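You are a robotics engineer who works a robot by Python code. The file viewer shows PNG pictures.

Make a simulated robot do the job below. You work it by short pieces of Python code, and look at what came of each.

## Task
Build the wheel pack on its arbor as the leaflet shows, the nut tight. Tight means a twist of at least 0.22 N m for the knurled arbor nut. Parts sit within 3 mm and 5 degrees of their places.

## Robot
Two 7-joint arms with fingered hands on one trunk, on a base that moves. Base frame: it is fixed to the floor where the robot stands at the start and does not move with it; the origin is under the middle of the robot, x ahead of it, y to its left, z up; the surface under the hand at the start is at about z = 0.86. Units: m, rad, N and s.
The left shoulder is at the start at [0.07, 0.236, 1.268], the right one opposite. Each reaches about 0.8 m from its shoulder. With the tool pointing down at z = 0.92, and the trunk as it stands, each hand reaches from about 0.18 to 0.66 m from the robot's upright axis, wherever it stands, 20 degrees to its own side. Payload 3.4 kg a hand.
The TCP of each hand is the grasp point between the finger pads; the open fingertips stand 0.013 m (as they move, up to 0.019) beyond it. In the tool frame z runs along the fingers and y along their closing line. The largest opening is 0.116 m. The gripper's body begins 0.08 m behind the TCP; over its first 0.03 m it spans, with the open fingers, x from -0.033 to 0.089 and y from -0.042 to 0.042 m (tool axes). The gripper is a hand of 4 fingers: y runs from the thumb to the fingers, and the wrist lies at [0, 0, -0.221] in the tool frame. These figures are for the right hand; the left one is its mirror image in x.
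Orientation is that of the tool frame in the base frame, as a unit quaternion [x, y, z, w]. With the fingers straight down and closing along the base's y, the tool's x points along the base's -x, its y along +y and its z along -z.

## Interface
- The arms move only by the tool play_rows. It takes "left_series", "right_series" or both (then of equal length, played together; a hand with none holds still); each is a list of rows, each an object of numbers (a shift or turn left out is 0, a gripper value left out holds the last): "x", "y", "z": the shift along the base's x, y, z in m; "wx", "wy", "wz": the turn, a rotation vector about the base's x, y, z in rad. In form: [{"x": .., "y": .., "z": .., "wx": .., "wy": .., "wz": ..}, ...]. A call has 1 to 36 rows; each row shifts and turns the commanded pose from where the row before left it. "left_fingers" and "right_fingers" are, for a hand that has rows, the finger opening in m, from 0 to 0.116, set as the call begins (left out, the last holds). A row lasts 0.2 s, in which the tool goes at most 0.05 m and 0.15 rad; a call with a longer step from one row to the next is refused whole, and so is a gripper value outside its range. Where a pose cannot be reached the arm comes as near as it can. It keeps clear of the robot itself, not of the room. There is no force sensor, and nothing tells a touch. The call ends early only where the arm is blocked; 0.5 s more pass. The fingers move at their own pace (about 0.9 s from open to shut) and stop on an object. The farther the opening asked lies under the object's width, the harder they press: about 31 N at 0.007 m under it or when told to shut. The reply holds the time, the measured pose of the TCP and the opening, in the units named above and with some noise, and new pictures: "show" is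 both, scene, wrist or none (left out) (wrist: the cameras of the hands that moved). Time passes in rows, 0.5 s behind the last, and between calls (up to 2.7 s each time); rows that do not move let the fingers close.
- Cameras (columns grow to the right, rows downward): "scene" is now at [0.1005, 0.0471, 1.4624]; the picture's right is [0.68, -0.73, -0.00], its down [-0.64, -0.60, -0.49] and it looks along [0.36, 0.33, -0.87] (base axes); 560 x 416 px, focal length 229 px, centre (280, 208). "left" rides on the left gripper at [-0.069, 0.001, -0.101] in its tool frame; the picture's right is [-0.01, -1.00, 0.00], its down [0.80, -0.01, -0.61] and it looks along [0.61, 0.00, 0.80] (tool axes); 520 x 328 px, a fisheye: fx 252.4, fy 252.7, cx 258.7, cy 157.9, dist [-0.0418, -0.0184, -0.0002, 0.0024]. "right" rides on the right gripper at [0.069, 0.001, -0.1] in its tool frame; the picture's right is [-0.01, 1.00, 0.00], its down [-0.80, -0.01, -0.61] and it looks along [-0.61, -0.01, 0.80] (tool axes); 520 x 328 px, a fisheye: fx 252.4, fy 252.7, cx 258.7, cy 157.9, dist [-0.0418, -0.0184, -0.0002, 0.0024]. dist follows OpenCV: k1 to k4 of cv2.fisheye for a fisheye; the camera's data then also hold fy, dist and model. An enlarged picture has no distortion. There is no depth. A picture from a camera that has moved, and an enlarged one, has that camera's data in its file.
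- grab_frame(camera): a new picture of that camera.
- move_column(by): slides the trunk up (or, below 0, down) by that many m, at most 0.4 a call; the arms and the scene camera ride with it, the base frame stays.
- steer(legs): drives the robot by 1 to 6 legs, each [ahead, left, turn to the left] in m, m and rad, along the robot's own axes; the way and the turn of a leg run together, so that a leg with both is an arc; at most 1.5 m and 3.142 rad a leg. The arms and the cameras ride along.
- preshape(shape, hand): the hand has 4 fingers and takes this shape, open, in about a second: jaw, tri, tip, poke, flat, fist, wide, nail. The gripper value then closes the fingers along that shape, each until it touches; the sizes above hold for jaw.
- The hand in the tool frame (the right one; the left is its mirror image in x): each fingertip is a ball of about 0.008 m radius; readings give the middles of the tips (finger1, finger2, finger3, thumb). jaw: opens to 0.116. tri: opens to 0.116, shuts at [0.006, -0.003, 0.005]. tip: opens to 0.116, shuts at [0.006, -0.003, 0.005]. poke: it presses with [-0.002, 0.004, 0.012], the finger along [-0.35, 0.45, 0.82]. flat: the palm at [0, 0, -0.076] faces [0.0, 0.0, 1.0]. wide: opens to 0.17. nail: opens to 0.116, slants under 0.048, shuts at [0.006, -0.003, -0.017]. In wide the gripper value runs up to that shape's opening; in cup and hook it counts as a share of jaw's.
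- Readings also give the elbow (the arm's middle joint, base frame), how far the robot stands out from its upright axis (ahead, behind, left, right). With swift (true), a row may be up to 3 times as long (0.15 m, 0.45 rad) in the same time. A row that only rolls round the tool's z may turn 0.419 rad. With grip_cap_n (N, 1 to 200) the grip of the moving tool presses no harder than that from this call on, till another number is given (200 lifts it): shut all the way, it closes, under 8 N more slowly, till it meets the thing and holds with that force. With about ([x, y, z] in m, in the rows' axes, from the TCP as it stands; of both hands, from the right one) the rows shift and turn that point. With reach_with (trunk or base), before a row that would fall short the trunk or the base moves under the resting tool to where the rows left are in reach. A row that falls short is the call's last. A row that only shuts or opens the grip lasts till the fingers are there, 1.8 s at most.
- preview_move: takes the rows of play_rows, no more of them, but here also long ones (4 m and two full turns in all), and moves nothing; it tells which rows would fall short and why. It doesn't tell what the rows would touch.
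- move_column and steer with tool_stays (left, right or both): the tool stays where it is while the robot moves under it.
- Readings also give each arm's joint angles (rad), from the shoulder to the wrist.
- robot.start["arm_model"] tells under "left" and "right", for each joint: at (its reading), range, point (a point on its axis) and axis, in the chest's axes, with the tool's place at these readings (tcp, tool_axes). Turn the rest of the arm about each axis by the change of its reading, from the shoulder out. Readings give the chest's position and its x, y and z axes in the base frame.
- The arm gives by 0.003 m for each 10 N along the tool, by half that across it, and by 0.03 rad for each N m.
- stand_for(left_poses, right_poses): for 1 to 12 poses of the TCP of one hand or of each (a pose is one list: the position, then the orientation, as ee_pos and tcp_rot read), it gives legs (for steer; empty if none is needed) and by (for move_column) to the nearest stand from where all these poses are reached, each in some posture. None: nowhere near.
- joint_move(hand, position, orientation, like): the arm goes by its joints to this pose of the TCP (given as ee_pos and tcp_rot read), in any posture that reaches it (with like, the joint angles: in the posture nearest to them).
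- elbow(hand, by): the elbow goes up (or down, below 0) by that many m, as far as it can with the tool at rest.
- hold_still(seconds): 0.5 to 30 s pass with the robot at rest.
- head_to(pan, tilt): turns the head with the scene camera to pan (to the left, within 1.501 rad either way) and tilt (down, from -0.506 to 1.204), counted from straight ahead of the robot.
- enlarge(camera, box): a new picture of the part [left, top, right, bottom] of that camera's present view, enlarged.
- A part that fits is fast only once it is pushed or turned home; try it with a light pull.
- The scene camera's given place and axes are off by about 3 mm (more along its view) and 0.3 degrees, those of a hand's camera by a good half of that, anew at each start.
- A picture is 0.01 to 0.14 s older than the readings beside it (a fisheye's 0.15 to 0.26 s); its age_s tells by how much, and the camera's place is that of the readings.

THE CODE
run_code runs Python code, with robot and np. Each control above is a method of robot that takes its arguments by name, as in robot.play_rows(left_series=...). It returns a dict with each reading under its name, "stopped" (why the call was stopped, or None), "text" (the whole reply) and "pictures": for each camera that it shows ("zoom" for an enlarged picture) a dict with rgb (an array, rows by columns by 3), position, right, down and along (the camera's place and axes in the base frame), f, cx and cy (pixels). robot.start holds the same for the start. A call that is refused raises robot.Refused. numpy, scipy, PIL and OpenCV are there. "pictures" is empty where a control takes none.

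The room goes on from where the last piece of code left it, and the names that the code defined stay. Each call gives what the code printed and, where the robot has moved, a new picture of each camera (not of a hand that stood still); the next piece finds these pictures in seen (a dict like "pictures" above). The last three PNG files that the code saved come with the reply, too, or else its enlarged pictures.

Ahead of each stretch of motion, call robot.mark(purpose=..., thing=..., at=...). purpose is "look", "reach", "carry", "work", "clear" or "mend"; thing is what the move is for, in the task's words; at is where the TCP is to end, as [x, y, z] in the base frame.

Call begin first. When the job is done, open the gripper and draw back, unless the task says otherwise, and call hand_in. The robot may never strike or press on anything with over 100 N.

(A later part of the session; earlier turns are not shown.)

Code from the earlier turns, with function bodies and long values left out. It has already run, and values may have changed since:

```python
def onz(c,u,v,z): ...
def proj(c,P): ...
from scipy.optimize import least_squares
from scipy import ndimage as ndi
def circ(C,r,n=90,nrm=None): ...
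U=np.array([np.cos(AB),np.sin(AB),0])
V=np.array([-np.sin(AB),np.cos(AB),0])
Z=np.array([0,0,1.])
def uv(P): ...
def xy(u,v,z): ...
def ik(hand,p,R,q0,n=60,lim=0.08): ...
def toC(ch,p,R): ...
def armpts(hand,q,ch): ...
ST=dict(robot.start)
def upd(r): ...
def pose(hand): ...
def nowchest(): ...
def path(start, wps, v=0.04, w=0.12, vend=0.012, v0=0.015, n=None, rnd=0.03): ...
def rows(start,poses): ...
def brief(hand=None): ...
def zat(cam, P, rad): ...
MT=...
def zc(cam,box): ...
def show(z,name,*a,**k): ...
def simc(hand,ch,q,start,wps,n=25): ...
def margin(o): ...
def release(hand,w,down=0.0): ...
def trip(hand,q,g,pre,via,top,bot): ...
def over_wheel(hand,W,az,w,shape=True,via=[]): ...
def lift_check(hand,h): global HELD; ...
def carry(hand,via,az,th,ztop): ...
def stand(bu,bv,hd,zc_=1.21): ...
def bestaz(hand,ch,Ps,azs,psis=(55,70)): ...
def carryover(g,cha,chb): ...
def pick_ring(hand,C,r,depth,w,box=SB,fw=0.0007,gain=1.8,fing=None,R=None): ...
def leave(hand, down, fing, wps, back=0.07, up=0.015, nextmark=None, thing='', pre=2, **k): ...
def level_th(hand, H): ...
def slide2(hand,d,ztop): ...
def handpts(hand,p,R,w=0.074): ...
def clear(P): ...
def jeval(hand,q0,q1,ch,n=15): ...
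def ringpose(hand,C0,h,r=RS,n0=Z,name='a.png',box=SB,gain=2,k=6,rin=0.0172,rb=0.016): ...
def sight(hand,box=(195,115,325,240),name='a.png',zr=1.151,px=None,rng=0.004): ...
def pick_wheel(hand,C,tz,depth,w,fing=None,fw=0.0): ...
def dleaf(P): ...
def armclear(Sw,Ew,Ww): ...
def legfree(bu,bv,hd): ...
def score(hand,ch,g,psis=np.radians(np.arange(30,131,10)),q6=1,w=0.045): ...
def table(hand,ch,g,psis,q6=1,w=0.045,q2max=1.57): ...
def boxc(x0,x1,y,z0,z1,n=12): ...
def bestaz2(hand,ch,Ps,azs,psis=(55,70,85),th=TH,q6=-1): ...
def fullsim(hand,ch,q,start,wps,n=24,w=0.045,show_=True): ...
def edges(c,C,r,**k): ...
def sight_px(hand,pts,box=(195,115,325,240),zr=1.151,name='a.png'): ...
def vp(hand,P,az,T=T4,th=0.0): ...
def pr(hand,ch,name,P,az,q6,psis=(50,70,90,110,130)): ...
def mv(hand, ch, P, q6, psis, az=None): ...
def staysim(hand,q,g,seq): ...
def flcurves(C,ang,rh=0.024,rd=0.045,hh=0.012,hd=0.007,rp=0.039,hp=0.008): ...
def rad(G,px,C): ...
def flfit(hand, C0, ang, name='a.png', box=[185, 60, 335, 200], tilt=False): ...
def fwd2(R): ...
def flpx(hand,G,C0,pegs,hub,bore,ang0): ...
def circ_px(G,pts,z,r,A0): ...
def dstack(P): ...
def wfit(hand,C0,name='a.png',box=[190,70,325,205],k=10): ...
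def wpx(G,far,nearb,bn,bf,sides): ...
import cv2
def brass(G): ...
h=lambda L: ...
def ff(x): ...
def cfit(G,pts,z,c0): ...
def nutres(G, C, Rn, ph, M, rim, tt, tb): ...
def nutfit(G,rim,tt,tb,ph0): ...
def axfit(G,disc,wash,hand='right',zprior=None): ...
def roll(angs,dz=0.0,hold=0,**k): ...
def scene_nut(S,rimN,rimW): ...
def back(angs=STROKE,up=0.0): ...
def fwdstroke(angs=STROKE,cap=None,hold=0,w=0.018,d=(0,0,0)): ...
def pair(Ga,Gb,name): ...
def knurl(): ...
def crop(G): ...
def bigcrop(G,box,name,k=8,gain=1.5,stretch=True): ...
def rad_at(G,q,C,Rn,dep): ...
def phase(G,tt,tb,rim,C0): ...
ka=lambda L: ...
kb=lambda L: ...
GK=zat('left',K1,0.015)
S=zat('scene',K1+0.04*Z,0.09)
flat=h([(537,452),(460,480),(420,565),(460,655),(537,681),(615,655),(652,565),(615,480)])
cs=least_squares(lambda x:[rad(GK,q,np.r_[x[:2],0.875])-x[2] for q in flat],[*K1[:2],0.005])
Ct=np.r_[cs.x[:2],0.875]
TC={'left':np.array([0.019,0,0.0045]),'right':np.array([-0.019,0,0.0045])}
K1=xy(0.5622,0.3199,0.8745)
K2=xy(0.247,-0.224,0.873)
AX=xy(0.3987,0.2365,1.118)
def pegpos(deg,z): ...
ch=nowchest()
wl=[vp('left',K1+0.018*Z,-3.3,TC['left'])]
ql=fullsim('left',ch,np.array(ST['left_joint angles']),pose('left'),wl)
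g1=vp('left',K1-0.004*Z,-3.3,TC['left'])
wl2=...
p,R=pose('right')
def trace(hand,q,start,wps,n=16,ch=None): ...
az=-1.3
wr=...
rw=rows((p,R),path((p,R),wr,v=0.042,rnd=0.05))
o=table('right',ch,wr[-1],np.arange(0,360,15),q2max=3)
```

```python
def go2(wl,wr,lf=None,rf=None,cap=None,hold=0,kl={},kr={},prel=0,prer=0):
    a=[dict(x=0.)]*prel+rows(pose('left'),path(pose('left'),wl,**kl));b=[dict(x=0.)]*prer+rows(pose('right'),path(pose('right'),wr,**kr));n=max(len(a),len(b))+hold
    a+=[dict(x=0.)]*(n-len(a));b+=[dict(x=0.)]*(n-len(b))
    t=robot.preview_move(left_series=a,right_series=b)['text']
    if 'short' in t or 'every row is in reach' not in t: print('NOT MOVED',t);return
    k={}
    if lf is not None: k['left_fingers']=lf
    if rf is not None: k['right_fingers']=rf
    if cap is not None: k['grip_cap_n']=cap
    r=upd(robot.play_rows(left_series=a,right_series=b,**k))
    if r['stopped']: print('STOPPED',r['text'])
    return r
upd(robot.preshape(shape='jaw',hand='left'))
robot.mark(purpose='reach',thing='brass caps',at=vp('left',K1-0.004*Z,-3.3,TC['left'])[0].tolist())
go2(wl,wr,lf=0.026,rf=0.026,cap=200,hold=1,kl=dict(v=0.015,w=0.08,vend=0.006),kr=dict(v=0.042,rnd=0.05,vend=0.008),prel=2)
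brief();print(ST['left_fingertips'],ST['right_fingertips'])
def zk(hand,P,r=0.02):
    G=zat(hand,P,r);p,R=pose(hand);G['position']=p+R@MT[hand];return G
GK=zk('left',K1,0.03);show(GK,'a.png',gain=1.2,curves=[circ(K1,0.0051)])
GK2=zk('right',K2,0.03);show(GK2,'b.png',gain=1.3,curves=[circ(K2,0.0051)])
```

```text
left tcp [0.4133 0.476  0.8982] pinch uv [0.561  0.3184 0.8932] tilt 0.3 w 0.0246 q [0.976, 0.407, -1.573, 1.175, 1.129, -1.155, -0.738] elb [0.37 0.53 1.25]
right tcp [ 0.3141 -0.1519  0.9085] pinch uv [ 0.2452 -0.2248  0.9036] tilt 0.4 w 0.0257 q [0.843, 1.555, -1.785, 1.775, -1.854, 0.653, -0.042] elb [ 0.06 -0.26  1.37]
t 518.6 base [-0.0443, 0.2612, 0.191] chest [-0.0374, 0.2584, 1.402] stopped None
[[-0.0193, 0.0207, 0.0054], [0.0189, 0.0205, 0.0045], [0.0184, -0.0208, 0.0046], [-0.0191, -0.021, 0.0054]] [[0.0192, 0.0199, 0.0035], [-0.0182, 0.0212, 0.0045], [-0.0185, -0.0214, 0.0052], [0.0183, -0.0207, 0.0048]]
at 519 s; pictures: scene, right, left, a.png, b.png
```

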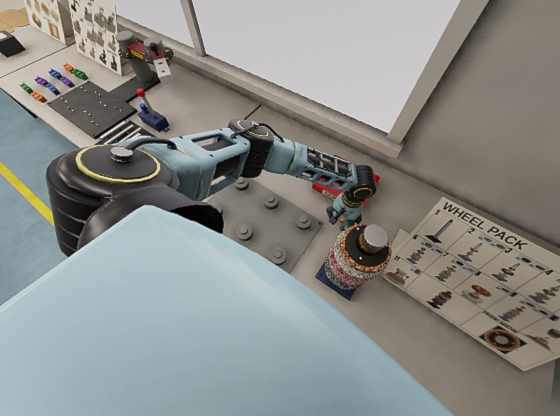

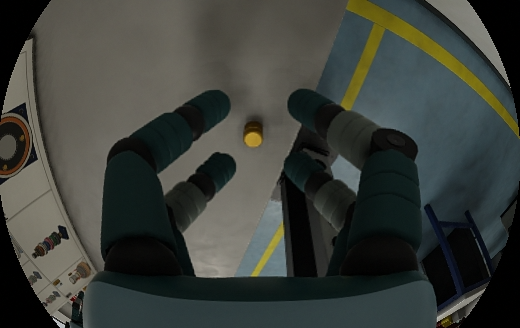

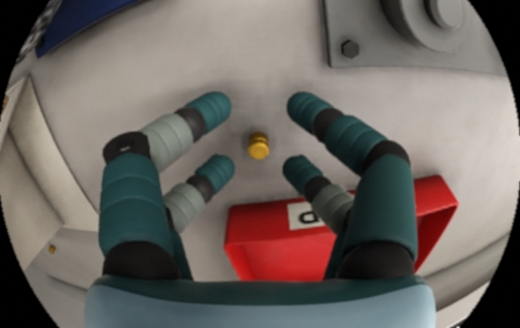

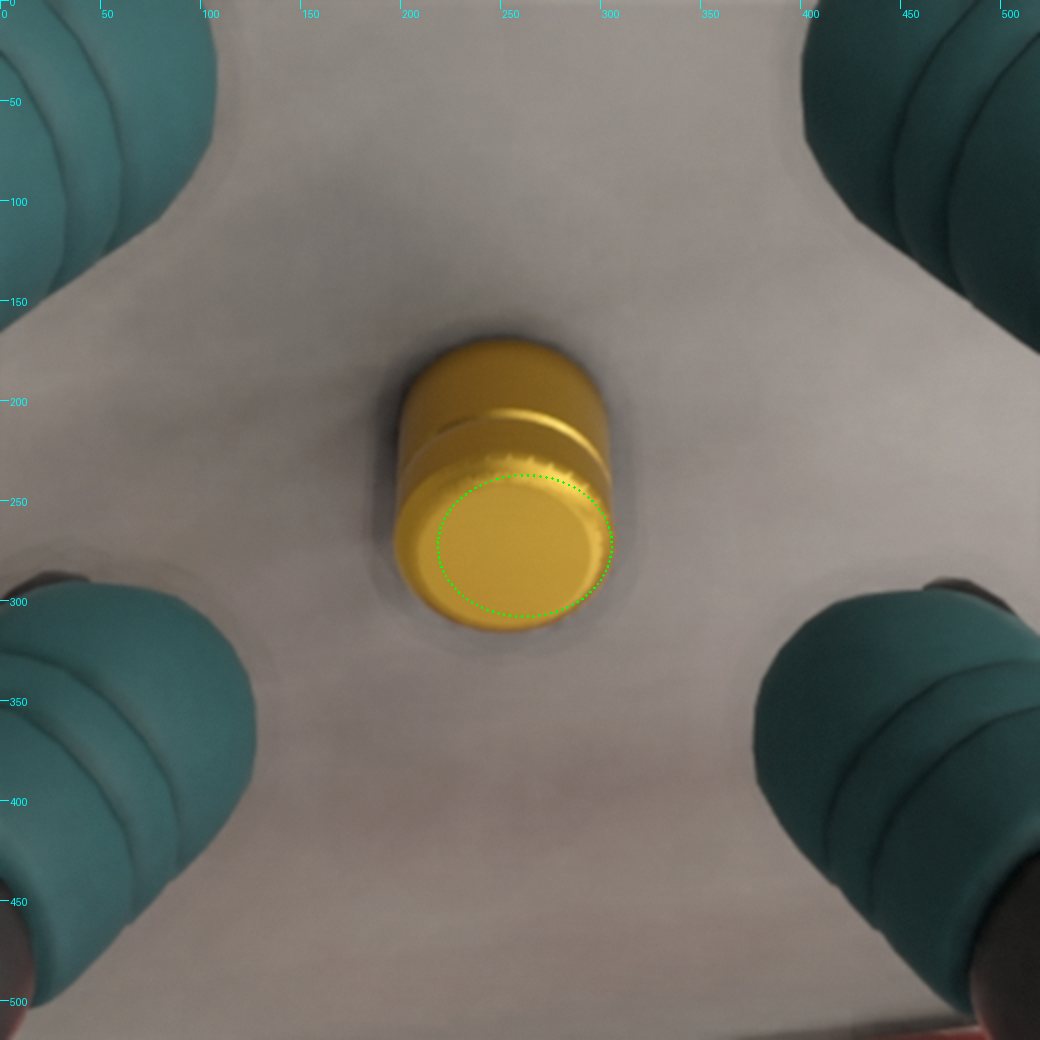

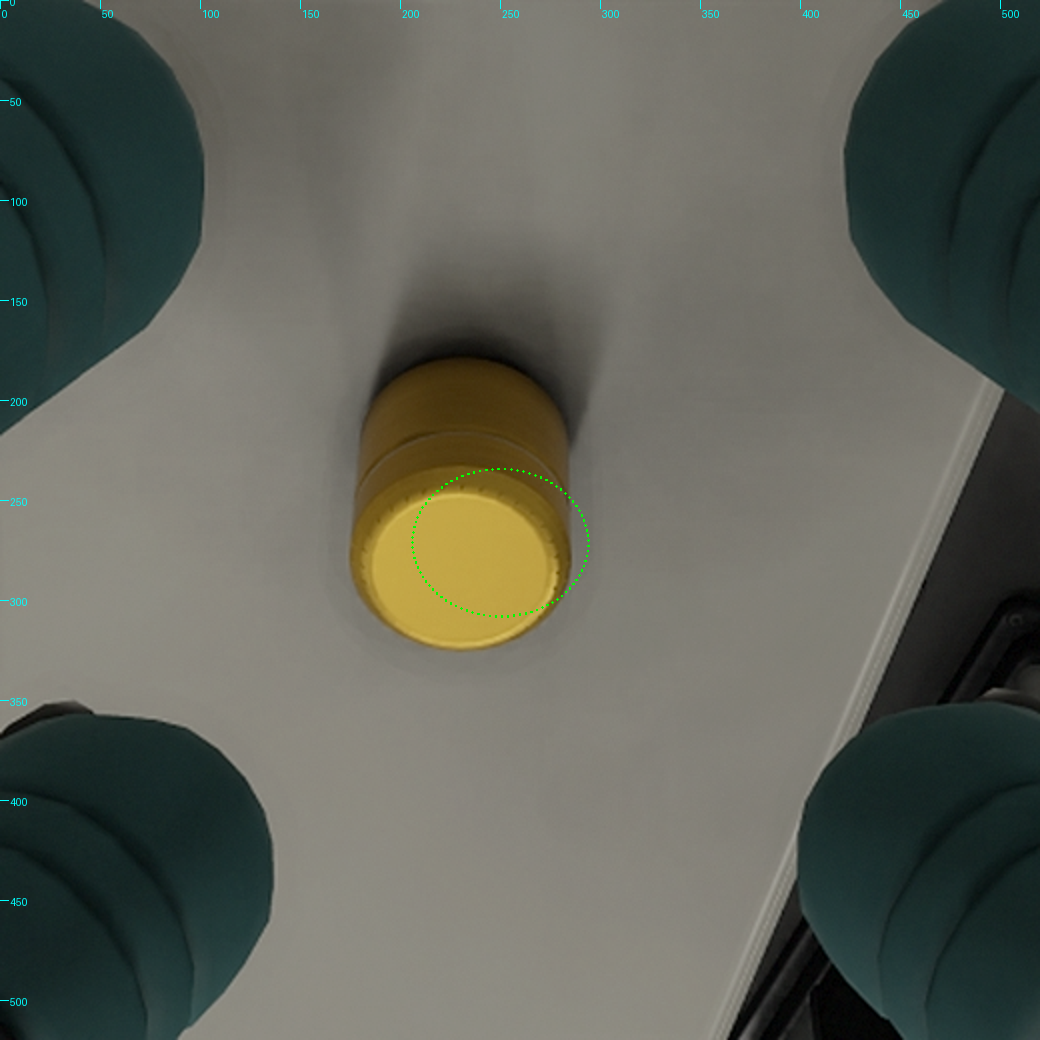

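```python
from scipy.spatial import ConvexHull
CR,CH=0.0064,0.0135
def capsil(G,C,n=None):
    n=Z if n is None else n/np.linalg.norm(n);e1=np.cross(n,[1,0,0.]);e1/=np.linalg.norm(e1);e2=np.cross(n,e1);a=np.linspace(0,2*np.pi,72,endpoint=False);ring=np.outer(np.cos(a),e1)+np.outer(np.sin(a),e2)
    P=np.vstack([C+0.00535*ring,C-0.0012*n+CR*ring,C-(CH-0.0002)*n+CR*ring]);q=proj(G,P);return P,ConvexHull(q)
def capedge(G,C0,thr=None):
    a=ndi.gaussian_filter(G['rgb'].astype(float),(1,1,0));m=(a[...,0]-a[...,2])/(a[...,0]+a[...,2]+12)
    u,v=proj(G,C0-0.005*Z).astype(int);lab,_=ndi.label(m>0.27);k=lab[v,u]
    if k==0:
        ys,xs=np.nonzero(lab);i=np.argmin((xs-u)**2+(ys-v)**2);k=lab[ys[i],xs[i]]
    M=ndi.binary_fill_holes(lab==k);cs=cv2.findContours(M.astype(np.uint8),cv2.RETR_EXTERNAL,cv2.CHAIN_APPROX_NONE)[0][0][:,0].astype(float)
    teal=ndi.binary_dilation((a[...,1]>a[...,0]*1.25+2),iterations=7);cs=cs[~teal[cs[:,1].astype(int),cs[:,0].astype(int)]]
    return cs
def capfit(G,hand,C0,zw=0.0,tilt=False,name=None,grow=0.5):
    cs=capedge(G,C0)
    def ff(x):
        n=Z+np.r_[x[3:5],0] if tilt else Z
        E=capsil(G,x[:3],n)[1].equations;return np.r_[(cs@E[:,:2].T+E[:,2]).max(1)+grow,(x[2]-C0[2])*zw]
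    s=least_squares(ff,np.r_[C0,0,0] if tilt else C0,x_scale=[1e-3]*3+[.02]*2*tilt,loss='soft_l1',diff_step=1e-5);p,R=pose(hand);n=Z+np.r_[s.x[3:5],0] if tilt else Z
    print(hand,'cap top',uv(s.x[:3]),'tool',(R.T@(s.x[:3]-p)*1e3).round(1),'axis',(R.T@n).round(3),'rms %.2f'%np.sqrt((s.fun[:-1]**2).mean()),len(cs))
    if name:
        P,Hh=capsil(G,s.x[:3],n);show(G,name,gain=1.3,curves=[P[Hh.vertices]])
    return s.x[:3]
c1=capfit(GK,'left',K1,name='a.png');c1b=capfit(GK,'left',K1,zw=1e5)
c2=capfit(GK2,'right',K2,name='b.png');c2b=capfit(GK2,'right',K2,zw=1e5)
```

```text
left cap top [0.5607 0.3188 0.8771] tool [18.6 -0.3 21. ] axis [-0.002 -0.004 -1.   ] rms 0.73 391
left cap top [0.562  0.3186 0.8751] tool [20.  -0.3 23.1] axis [-0.002 -0.004 -1.   ] rms 1.18 391
right cap top [ 0.2493 -0.2234  0.8757] tool [-19.1  -4.2  32.9] axis [-0.005 -0.004 -1.   ] rms 0.99 393
right cap top [ 0.2489 -0.2217  0.873 ] tool [-20.9  -4.3  35.6] axis [-0.005 -0.004 -1.   ] rms 1.50 393
at 519 s; pictures: a.png, b.png
```

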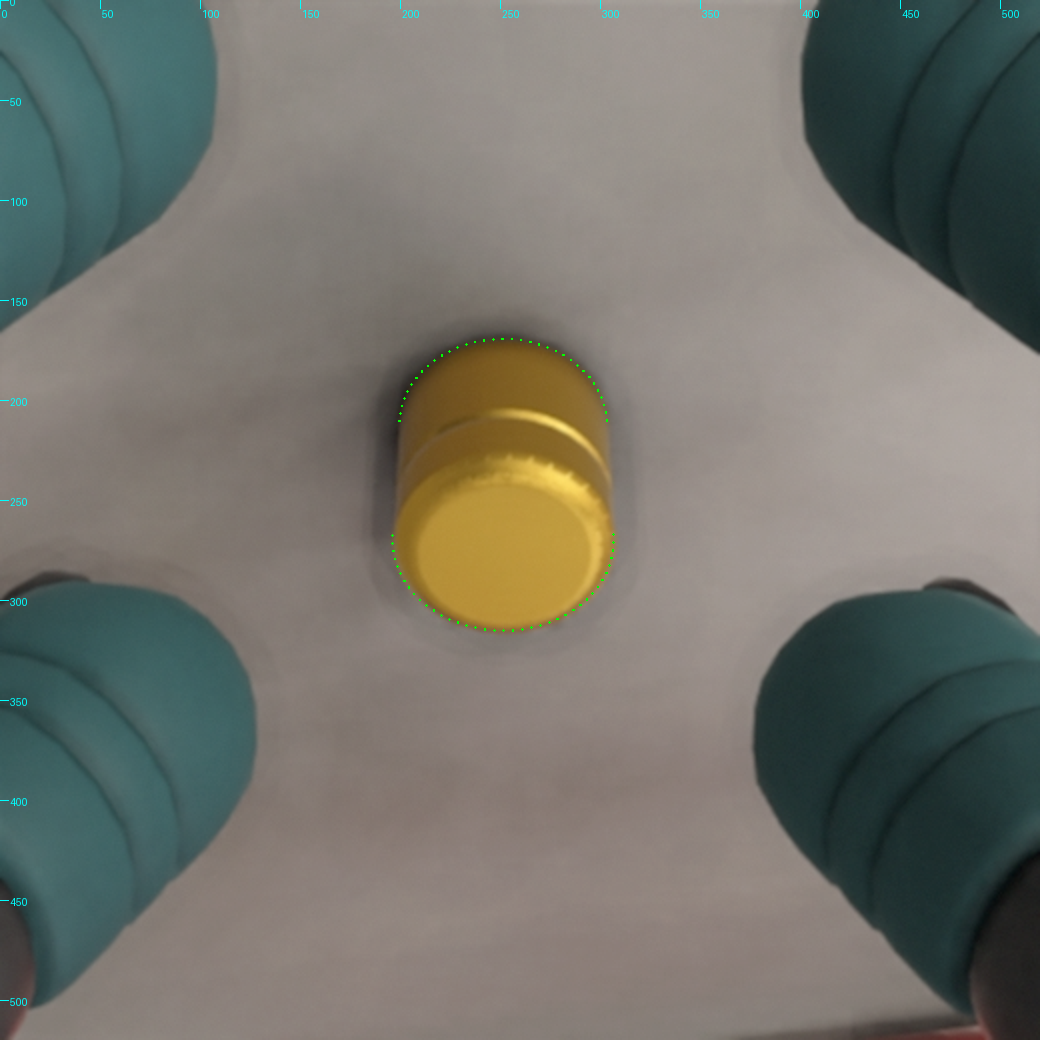

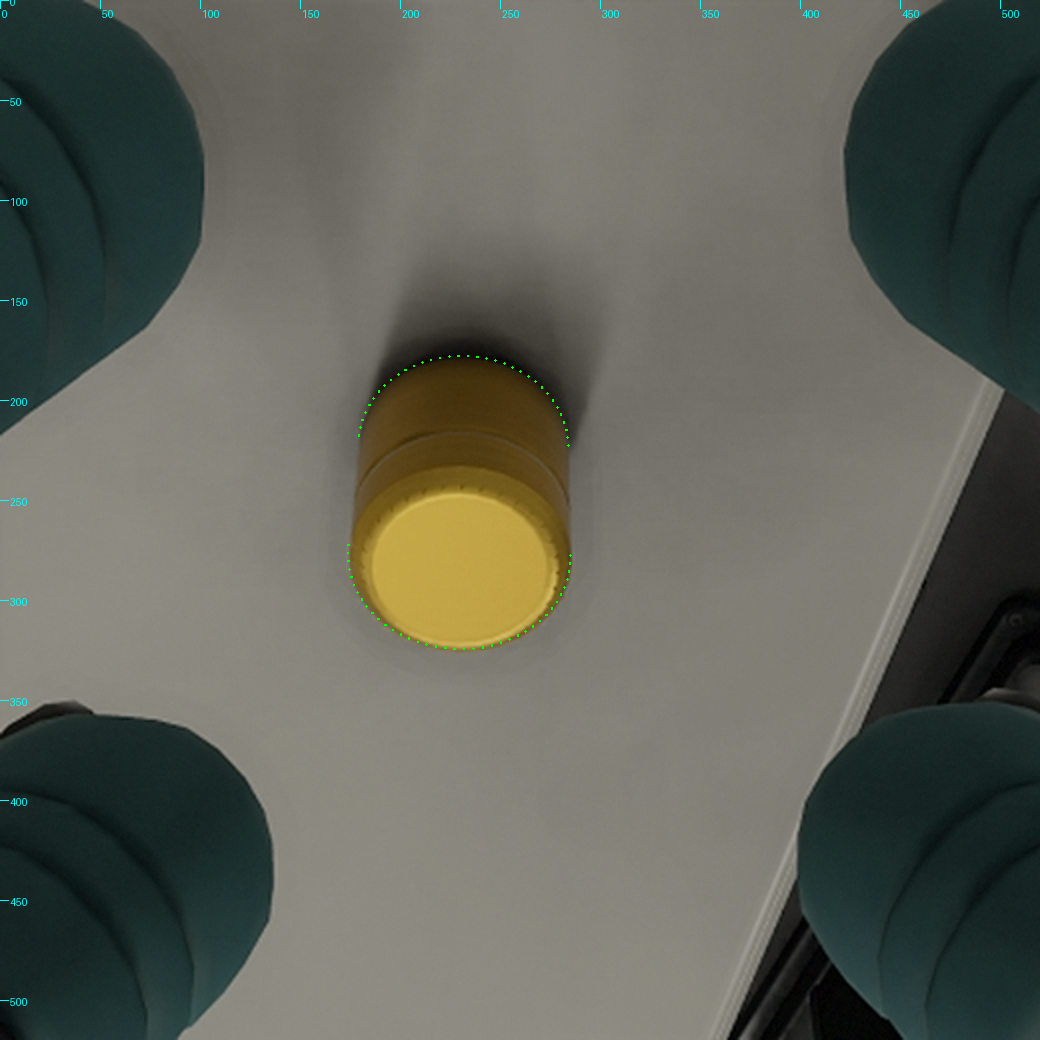

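```python
for CH in (0.0135,0.014,0.0145):
    print(CH);capfit(GK,'left',K1);capfit(GK2,'right',K2)
CH=0.014
c1=capfit(GK,'left',K1,zw=2e3);c2=capfit(GK2,'right',K2+0.0005*Z,zw=2e3)
pl,Rl=pose('left');pr,Rr=pose('right')
gl=(c1-Rl@np.array([0.019,0,0.001]),Rl);gr=(c2-Rr@np.array([-0.019,0,0.001]),Rr)
go2([gl],[(gr[0]+0.015*Z,Rr),gr],hold=2,kl=dict(v=0.008,v0=0.006,vend=0.004),kr=dict(v=0.012,v0=0.008,vend=0.004,rnd=0.008),prel=1)
brief();print(ST['left_fingertips'],ST['right_fingertips'])
GK=zk('left',c1-0.004*Z,0.022);c1=capfit(GK,'left',c1,name='a.png')
GK2=zk('right',c2-0.004*Z,0.022);c2=capfit(GK2,'right',c2,name='b.png')
```

```text
0.0135
left cap top [0.5607 0.3188 0.8771] tool [18.6 -0.3 21. ] axis [-0.002 -0.004 -1.   ] rms 0.73 391
right cap top [ 0.2493 -0.2234  0.8757] tool [-19.1  -4.2  32.9] axis [-0.005 -0.004 -1.   ] rms 0.99 393
0.014
left cap top [0.5616 0.3187 0.876 ] tool [19.6 -0.3 22.2] axis [-0.002 -0.004 -1.   ] rms 0.52 391
right cap top [ 0.2491 -0.2225  0.8745] tool [-20.   -4.3  34.1] axis [-0.005 -0.004 -1.   ] rms 0.68 393
0.0145
left cap top [0.5625 0.3186 0.8749] tool [20.5 -0.3 23.3] axis [-0.002 -0.004 -1.   ] rms 0.58 391
right cap top [ 0.2489 -0.2217  0.8733] tool [-20.9  -4.3  35.3] axis [-0.005 -0.004 -1.   ] rms 0.49 393
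left cap top [0.5616 0.3187 0.8759] tool [19.6 -0.3 22.2] axis [-0.002 -0.004 -1.   ] rms 0.52 391
right cap top [ 0.2491 -0.2225  0.8745] tool [-20.   -4.3  34.1] axis [-0.005 -0.004 -1.   ] rms 0.68 393
left tcp [0.4153 0.4774 0.8756] pinch uv [0.5634 0.3191 0.8706] tilt 0.3 w 0.0246 q [0.942, 0.358, -1.573, 1.066, 1.126, -1.108, -0.784] elb [0.37 0.52 1.25]
right tcp [ 0.3197 -0.1478  0.875 ] pinch uv [ 0.2518 -0.2227  0.8701] tilt 0.4 w 0.0257 q [0.801, 1.438, -1.801, 1.653, -1.852, 0.592, -0.026] elb [ 0.09 -0.26  1.35]
t 520.1 base [-0.0443, 0.2612, 0.191] chest [-0.0373, 0.2584, 1.402] stopped None
[[-0.0193, 0.0207, 0.0054], [0.0189, 0.0205, 0.0045], [0.0184, -0.0208, 0.0046], [-0.0191, -0.021, 0.0054]] [[0.0192, 0.0199, 0.0035], [-0.0182, 0.0212, 0.0045], [-0.0185, -0.0214, 0.0052], [0.0183, -0.0207, 0.0048]]
left cap top [0.5617 0.3191 0.8749] tool [17.4  0.3  0.6] axis [-0.002 -0.004 -1.   ] rms 0.62 545
right cap top [ 0.2486 -0.2238  0.8734] tool [-18.8   3.3   1.7] axis [-0.005 -0.004 -1.   ] rms 0.66 563
at 520 s; pictures: scene, right, left, a.png, b.png
```

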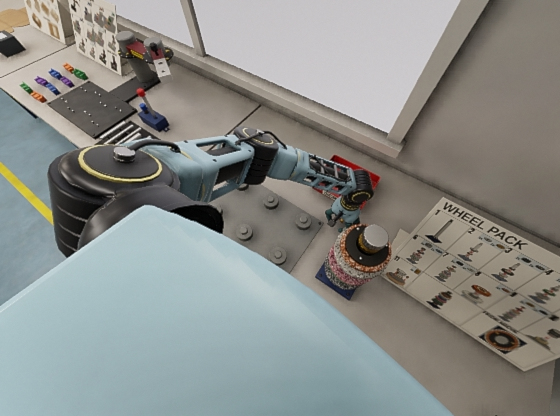

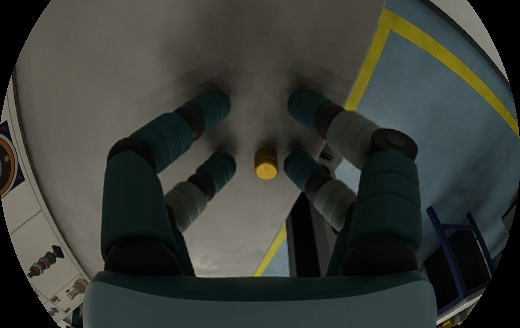

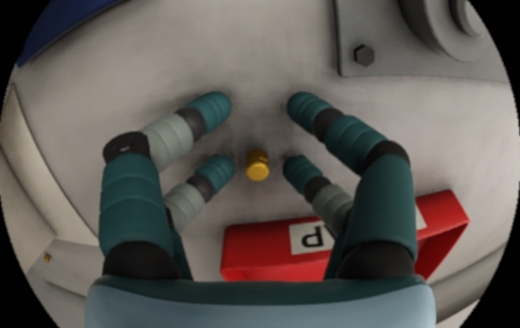

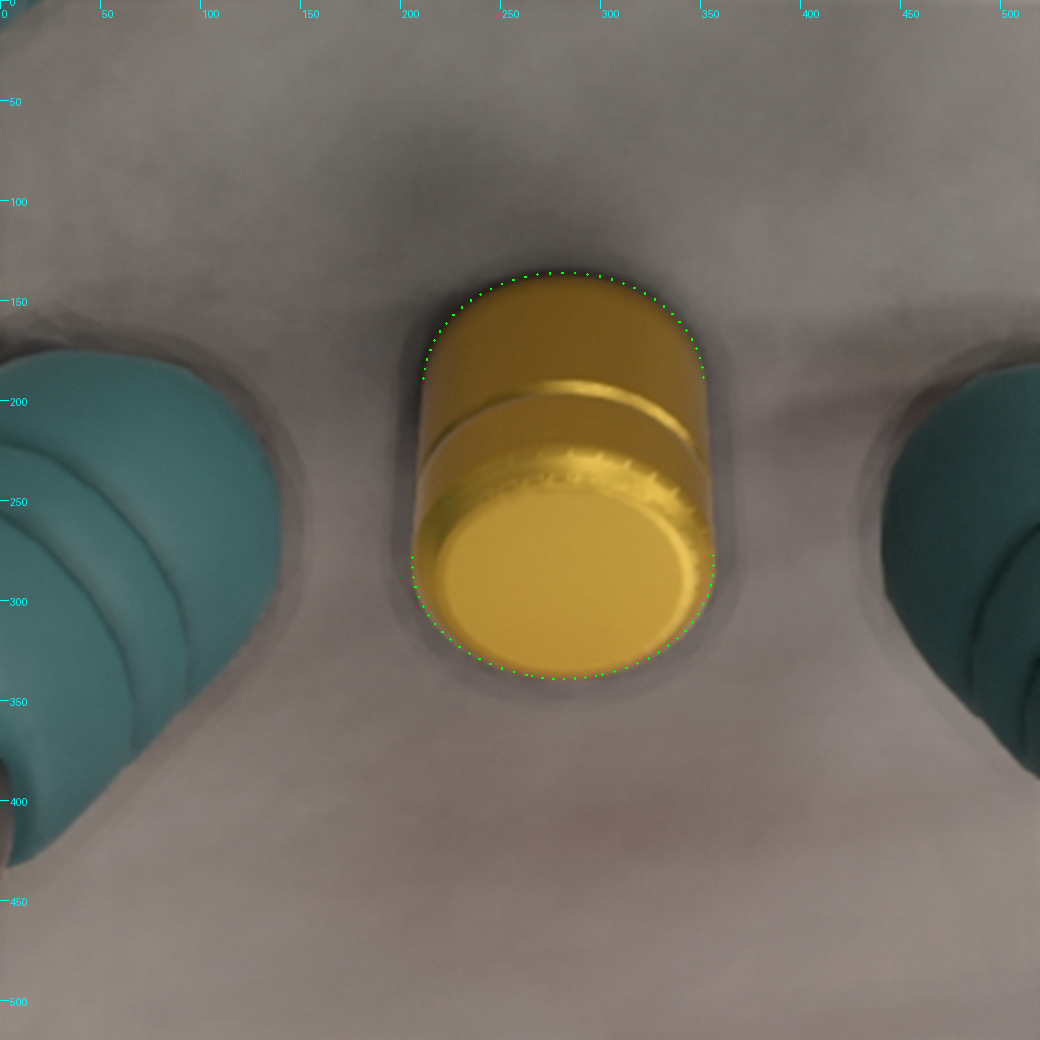

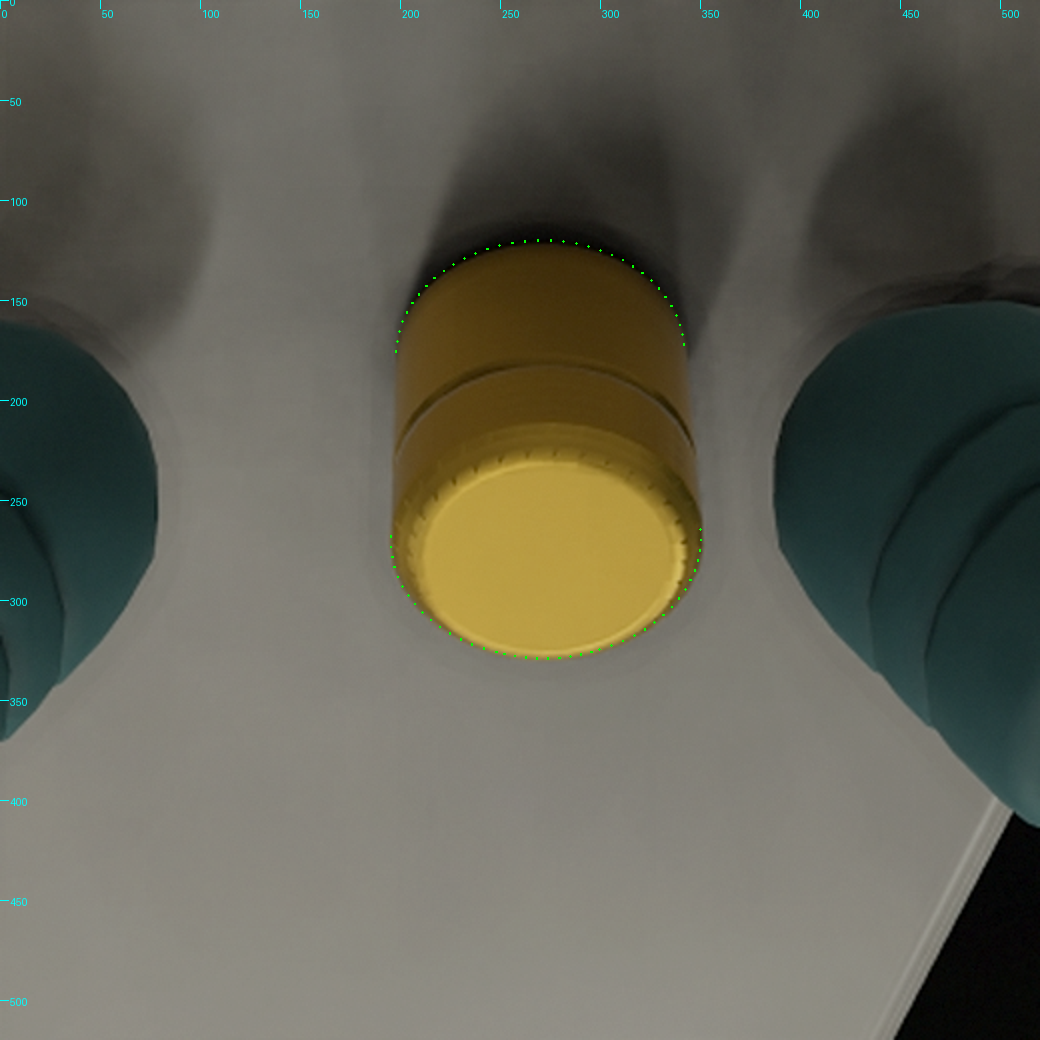

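```python
def nudge(dl=None,dr=None,n=2,**k):
    kw={}
    for hand,d in (('left',dl),('right',dr)):
        if d is None: continue
        d=pose(hand)[1]@(np.array(d)*1e-3);kw[hand+'_series']=[dict(x=float(d[0]),y=float(d[1]),z=float(d[2]))]+[dict(x=0.)]*n
    return upd(robot.play_rows(**kw,**k))
nudge((-1.2,0.6,0.7),(0,3.0,1.7))
GK=zk('left',c1-0.004*Z,0.022);c1=capfit(GK,'left',c1,name='a.png')
GK2=zk('right',c2-0.004*Z,0.022);c2=capfit(GK2,'right',c2,name='b.png');print(ST['left_fingertips'],ST['right_fingertips'])
```

```text
left cap top [0.5608 0.3189 0.8752] tool [19.5 -0.3 -0.9] axis [-0.002 -0.004 -1.   ] rms 0.61 553
right cap top [ 0.2478 -0.2244  0.8741] tool [-18.4   0.    0.5] axis [-0.005 -0.004 -1.   ] rms 0.72 570
[[-0.0193, 0.0207, 0.0054], [0.0189, 0.0205, 0.0045], [0.0184, -0.0208, 0.0046], [-0.0191, -0.021, 0.0054]] [[0.0192, 0.0199, 0.0035], [-0.0196, 0.02, 0.0048], [-0.0185, -0.0214, 0.0052], [0.0183, -0.0207, 0.0048]]
at 521 s; pictures: scene, a.png, b.png
```

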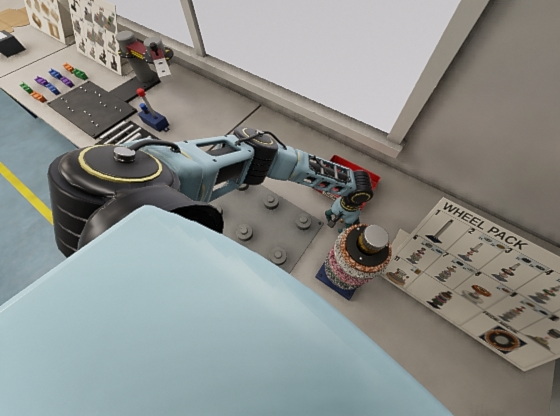

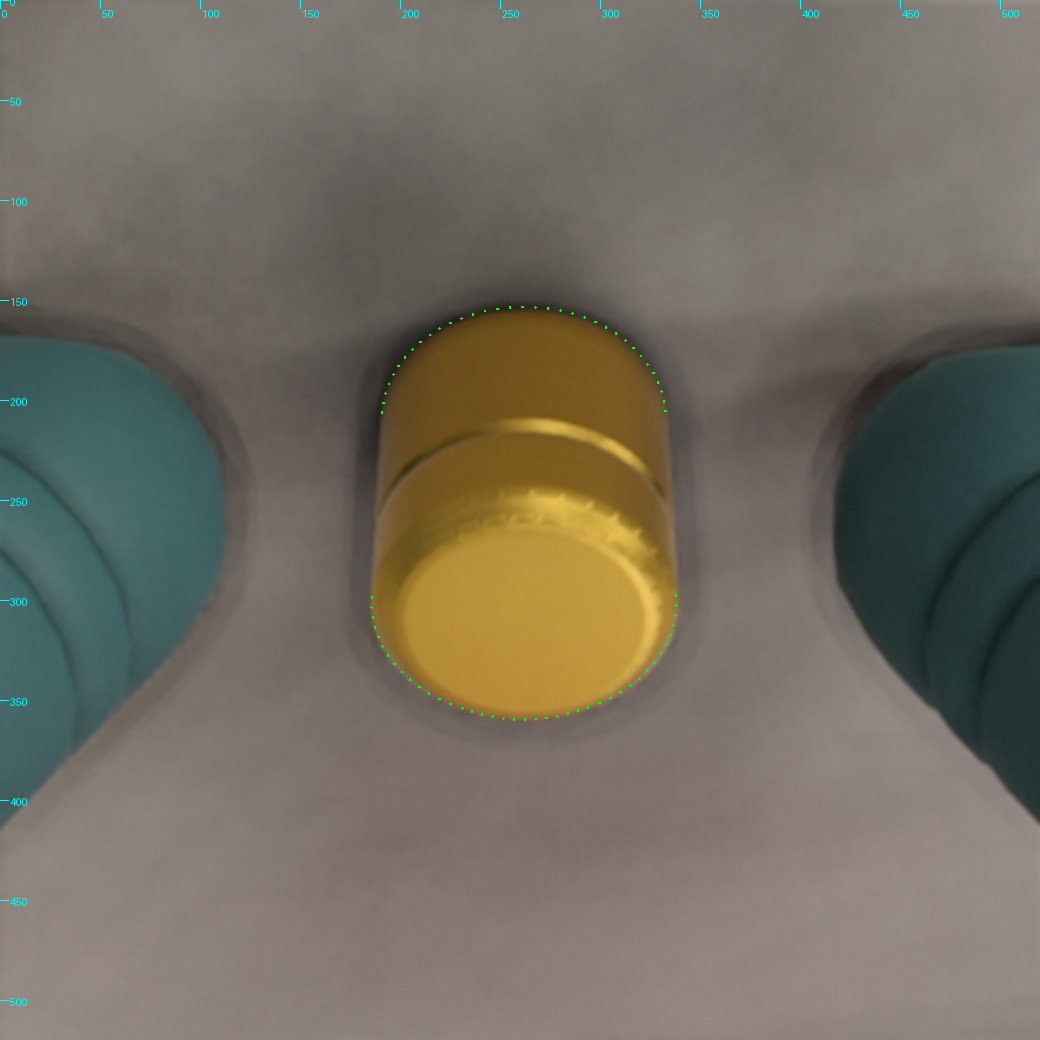

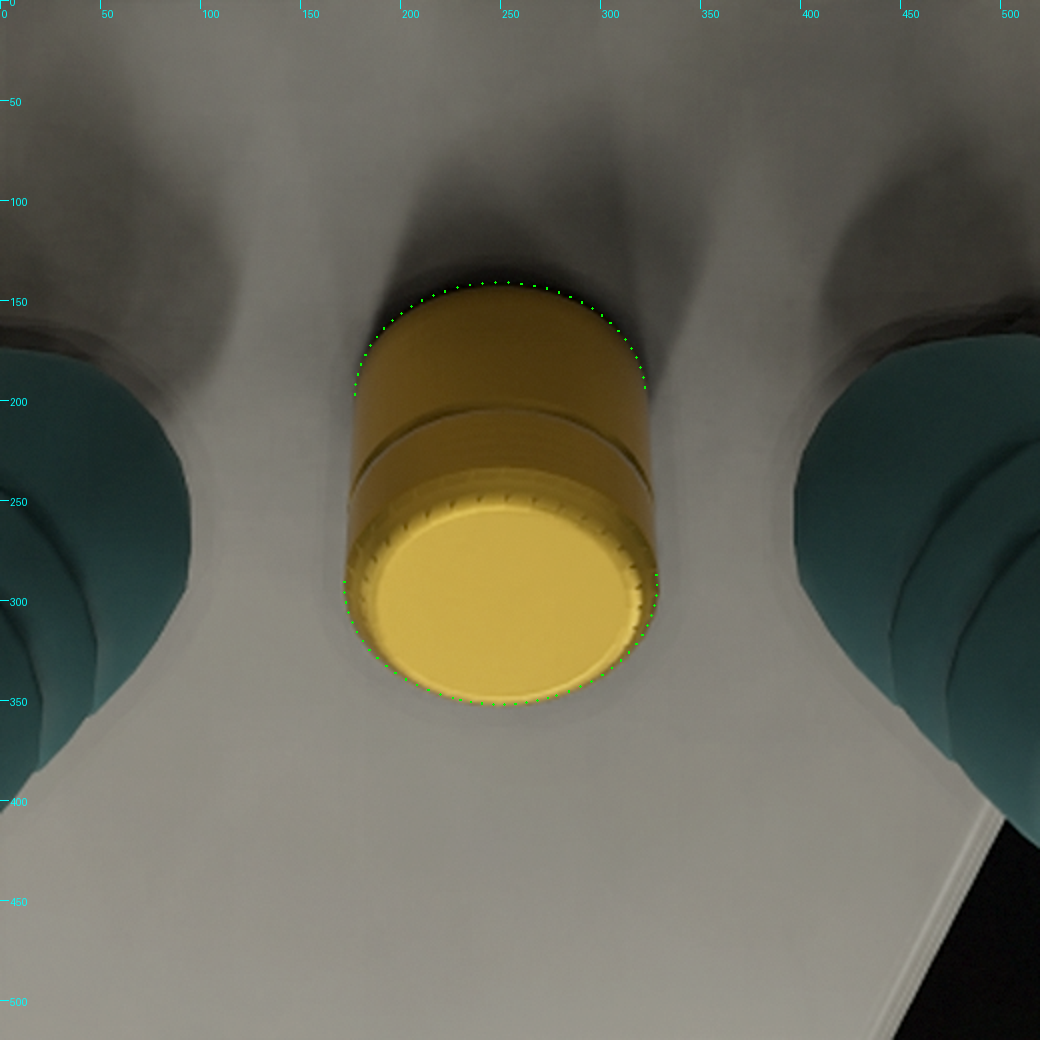

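```python
upd(robot.play_rows(left_series=[dict(x=0.)]*2,right_series=[dict(x=0.)]*2,left_fingers=0.002,right_fingers=0.002,grip_cap_n=7))
print(ST['left_fingertips'],ST['left_grip_width'],ST['right_fingertips'],ST['right_grip_width'])
GK=zk('left',c1-0.004*Z,0.03);c1=capfit(GK,'left',c1,name='a.png')
GK2=zk('right',c2-0.004*Z,0.03);c2=capfit(GK2,'right',c2,name='b.png')
```

```text
[[-0.0186, 0.0083, 0.0038], [0.0198, 0.012, 0.0041], [0.0188, -0.0123, 0.0039], [-0.0183, -0.0041, 0.0044]] 0.0 [[0.019, 0.007, 0.0037], [-0.0196, 0.0107, 0.004], [-0.0191, -0.0121, 0.0041], [0.0184, -0.0038, 0.0039]] 0.0006
left cap top [0.5608 0.3184 0.8765] tool [19.3 -0.4 -2.2] axis [-0.002 -0.004 -1.   ] rms 0.56 203
right cap top [ 0.2496 -0.2248  0.8743] tool [-18.   -0.5  -1. ] axis [-0.003 -0.005 -1.   ] rms 1.85 233
at 523 s; pictures: scene, right, left, a.png, b.png
```

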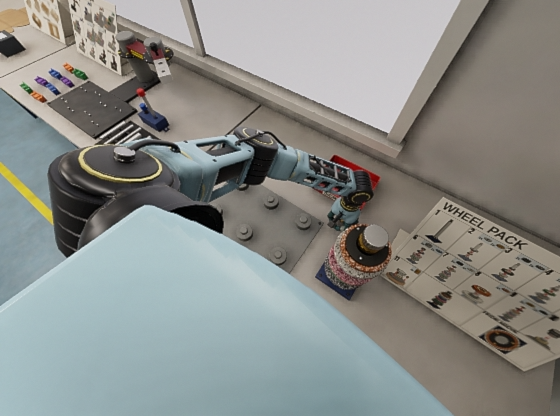

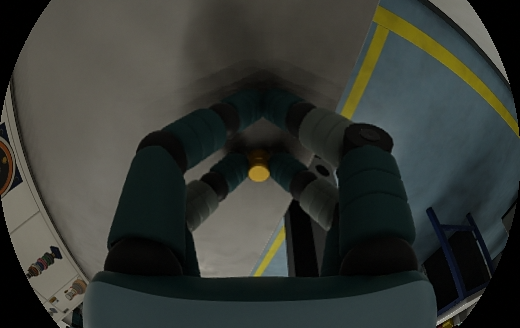

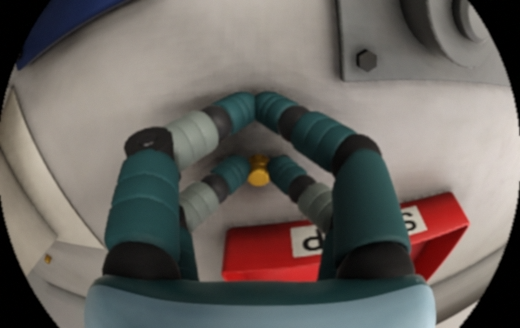

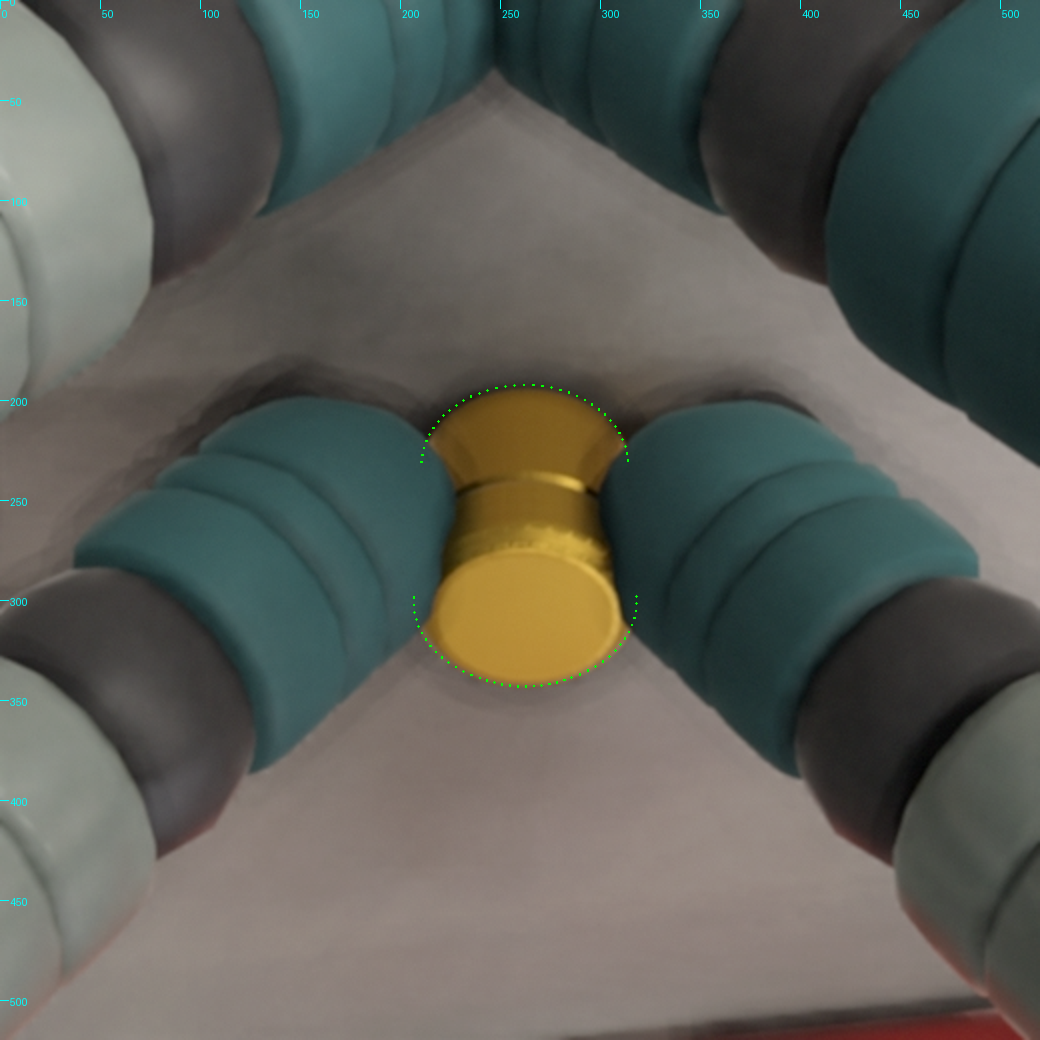

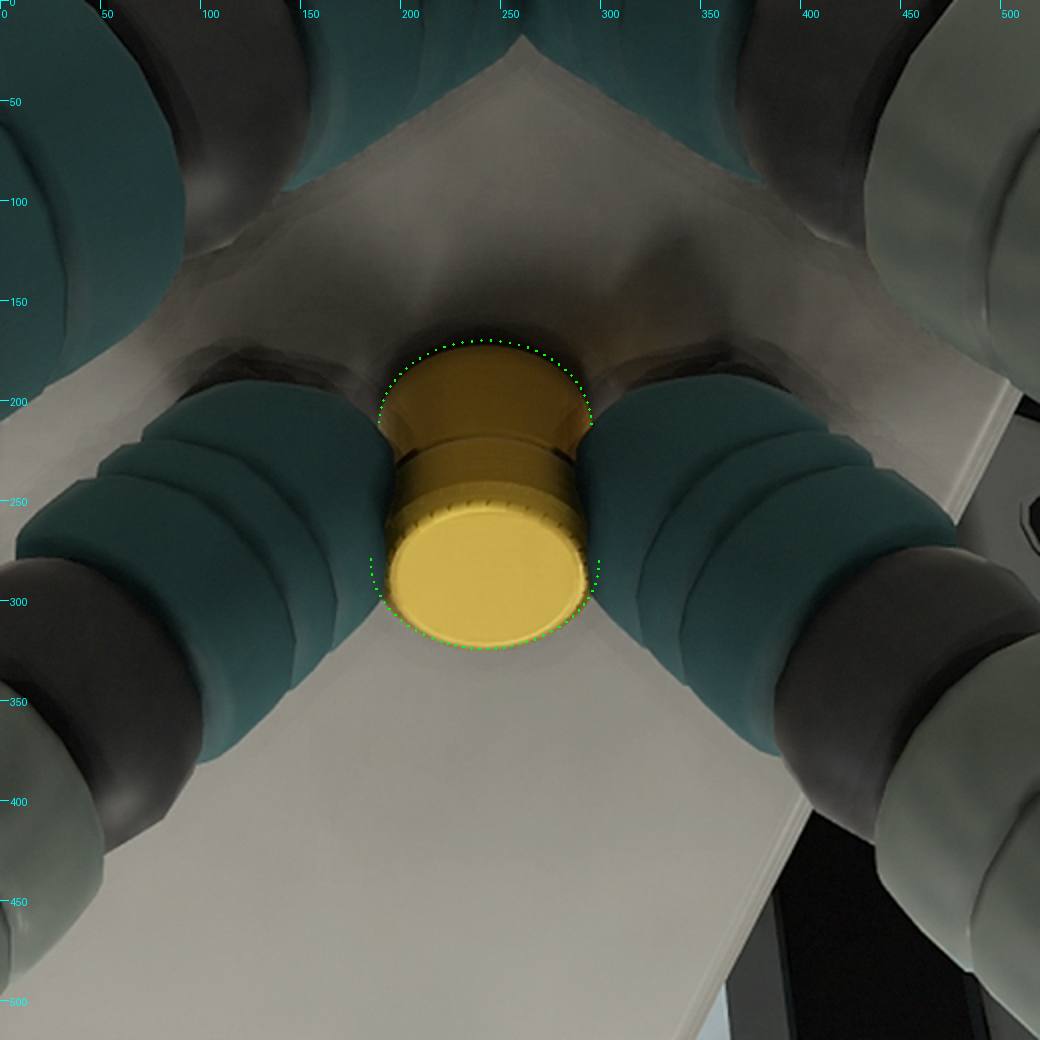

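```python
robot.mark(purpose='carry',thing='brass caps',at=vp('left',pegpos(180,1.128),-3.14,TC['left'])[0].tolist())
up=[dict(z=0.004),dict(z=0.008),dict(z=0.012)]
upd(robot.play_rows(left_series=up,right_series=up))
print(ST['left_fingertips'],ST['right_fingertips'])
def incap(hand,name=None,r=0.03,tilt=False):
    p,R=pose(hand);C0=p+R@np.array([TC[hand][0],0,-0.001]);G=zk(hand,C0-0.006*Z,r);c=capfit(G,hand,C0,name=name,tilt=tilt,zw=1500);return G,R.T@(c-p)
GK,hl=incap('left','a.png');GK2,hr=incap('right','b.png')
ch=nowchest()
pl,Rl=pose('left');pr,Rr=pose('right')
wl2=[vp('left',K1+0.13*Z+0.005*V,-3.5,TC['left']),vp('left',xy(0.50,0.345,1.165),-3.55,TC['left']),vp('left',xy(0.385,0.325,1.17),-3.35,TC['left']),vp('left',pegpos(180,1.15)-0.012*U+0.03*V,-3.14,TC['left']),vp('left',pegpos(180,1.143),-3.14,TC['left'])]
wr2=[(pr+0.04*Z,Rr),vp('right',xy(0.35,-0.06,1.09),-1.1,TC['right']),vp('right',xy(0.42,0.07,1.15),-1.05,TC['right'])]
trace('left',np.array(ST['left_joint angles']),(pl,Rl),wl2,n=18);trace('right',np.array(ST['right_joint angles']),(pr,Rr),wr2,n=10)
```

```text
[[-0.0186, 0.0083, 0.0038], [0.0198, 0.012, 0.0041], [0.0188, -0.0123, 0.0039], [-0.0183, -0.0041, 0.0044]] [[0.019, 0.007, 0.0037], [-0.0196, 0.0107, 0.004], [-0.0191, -0.0121, 0.0041], [0.0178, -0.0045, 0.0042]]
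left cap top [0.5628 0.3208 0.8994] tool [20.5 -0.4 -0.8] axis [-0.002 -0.006 -1.   ] rms 0.31 209
right cap top [ 0.2495 -0.224   0.8965] tool [-19.3  -0.6   0.2] axis [-0.003 -0.005 -1.   ] rms 1.30 223
[0.543 0.325 0.913] [ 0.99  0.44 -1.56  1.22  1.13 -1.19 -0.76] True elb [0.37 0.54 1.26] stack 0.026 leaf 0.136
[0.543 0.326 0.937] [ 1.03  0.48 -1.55  1.31  1.15 -1.23 -0.78] True elb [0.37 0.55 1.27] stack 0.031 leaf 0.134
[0.544 0.329 0.969] [ 1.07  0.53 -1.53  1.41  1.18 -1.29 -0.81] True elb [0.38 0.57 1.28] stack 0.039 leaf 0.134
[0.541 0.332 1.002] [ 1.12  0.59 -1.52  1.51  1.21 -1.35 -0.82] True elb [0.38 0.58 1.3 ] stack 0.044 leaf 0.138
[0.534 0.335 1.034] [ 1.16  0.64 -1.49  1.61  1.24 -1.42 -0.82] True elb [0.38 0.59 1.31] stack 0.049 leaf 0.141
[0.523 0.339 1.065] [ 1.2   0.69 -1.47  1.72  1.27 -1.48 -0.79] True elb [0.38 0.6  1.32] stack 0.046 leaf 0.148
[0.511 0.343 1.096] [ 1.24  0.74 -1.44  1.81  1.31 -1.54 -0.76] True elb [0.37 0.61 1.33] stack 0.041 leaf 0.160
[0.499 0.347 1.127] [ 1.28  0.78 -1.41  1.9   1.37 -1.6  -0.73] True elb [0.37 0.62 1.35] stack 0.036 leaf 0.176
[0.483 0.349 1.152] [ 1.31  0.81 -1.38  1.98  1.41 -1.64 -0.68] True elb [0.37 0.63 1.36] stack 0.037 leaf 0.192
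[0.46  0.347 1.167] [ 1.33  0.83 -1.36  2.08  1.44 -1.68 -0.58] True elb [0.37 0.64 1.36] stack 0.043 leaf 0.208
[0.43  0.342 1.172] [ 1.33  0.84 -1.35  2.18  1.46 -1.69 -0.44] True elb [0.37 0.64 1.36] stack 0.044 leaf 0.224
[0.398 0.334 1.173] [ 1.32  0.83 -1.35  2.28  1.46 -1.7  -0.27] True elb [0.37 0.64 1.36] stack 0.025 leaf 0.239
[0.371 0.32  1.17 ] [ 1.31  0.77 -1.37  2.34  1.45 -1.71 -0.08] True elb [0.37 0.62 1.35] stack 0.011 leaf 0.247
[0.35  0.299 1.165] [ 1.3   0.68 -1.39  2.36  1.42 -1.72  0.1 ] True elb [0.38 0.6  1.35] stack 0.006 leaf 0.249
[0.341 0.277 1.158] [ 1.29  0.58 -1.42  2.32  1.39 -1.72  0.22] True elb [0.39 0.57 1.34] stack 0.008 leaf 0.242
[0.339 0.259 1.153] [ 1.28  0.5  -1.44  2.27  1.37 -1.72  0.27] True elb [0.4  0.55 1.34] stack 0.016 leaf 0.234
[0.34  0.245 1.15 ] [ 1.28  0.45 -1.45  2.22  1.36 -1.72  0.29] True elb [0.4  0.54 1.33] stack 0.022 leaf 0.227
[0.341 0.236 1.148] [ 1.28  0.42 -1.46  2.19  1.35 -1.72  0.31] True elb [0.4  0.53 1.33] stack 0.020 leaf 0.223
[ 0.257 -0.238  0.922] [ 0.85  1.57 -1.75  1.82 -1.87  0.71 -0.02] True elb [ 0.06 -0.26  1.38] stack 0.384 leaf 0.158
[ 0.27  -0.217  0.961] [ 0.91  1.64 -1.69  1.96 -1.89  0.84  0.02] True elb [ 0.05 -0.26  1.39] stack 0.359 leaf 0.160
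[ 0.293 -0.182  0.995] [ 0.96  1.63 -1.63  2.09 -1.91  0.98  0.09] True elb [ 0.06 -0.26  1.39] stack 0.319 leaf 0.159
[ 0.315 -0.146  1.029] [ 1.02  1.58 -1.56  2.18 -1.9   1.13  0.15] True elb [ 0.07 -0.26  1.39] stack 0.279 leaf 0.157
[ 0.338 -0.11   1.063] [ 1.09  1.5  -1.49  2.23 -1.86  1.28  0.21] True elb [ 0.09 -0.26  1.38] stack 0.240 leaf 0.155
[ 0.361 -0.072  1.093] [ 1.15  1.37 -1.44  2.24 -1.81  1.41  0.29] True elb [ 0.12 -0.26  1.37] stack 0.202 leaf 0.151
[ 0.384 -0.03   1.116] [ 1.21  1.19 -1.4   2.21 -1.78  1.52  0.39] True elb [ 0.17 -0.25  1.36] stack 0.159 leaf 0.143
[0.406 0.01  1.135] [ 1.25  1.02 -1.38  2.15 -1.75  1.59  0.47] True elb [ 0.21 -0.23  1.35] stack 0.121 leaf 0.134
[0.421 0.038 1.148] [ 1.29  0.9  -1.37  2.08 -1.73  1.64  0.51] True elb [ 0.24 -0.21  1.35] stack 0.099 leaf 0.128
[0.43  0.054 1.154] [ 1.31  0.83 -1.37  2.04 -1.73  1.66  0.53] True elb [ 0.26 -0.2   1.35] stack 0.089 leaf 0.124
at 524 s; pictures: scene, right, left, a.png, b.png
```

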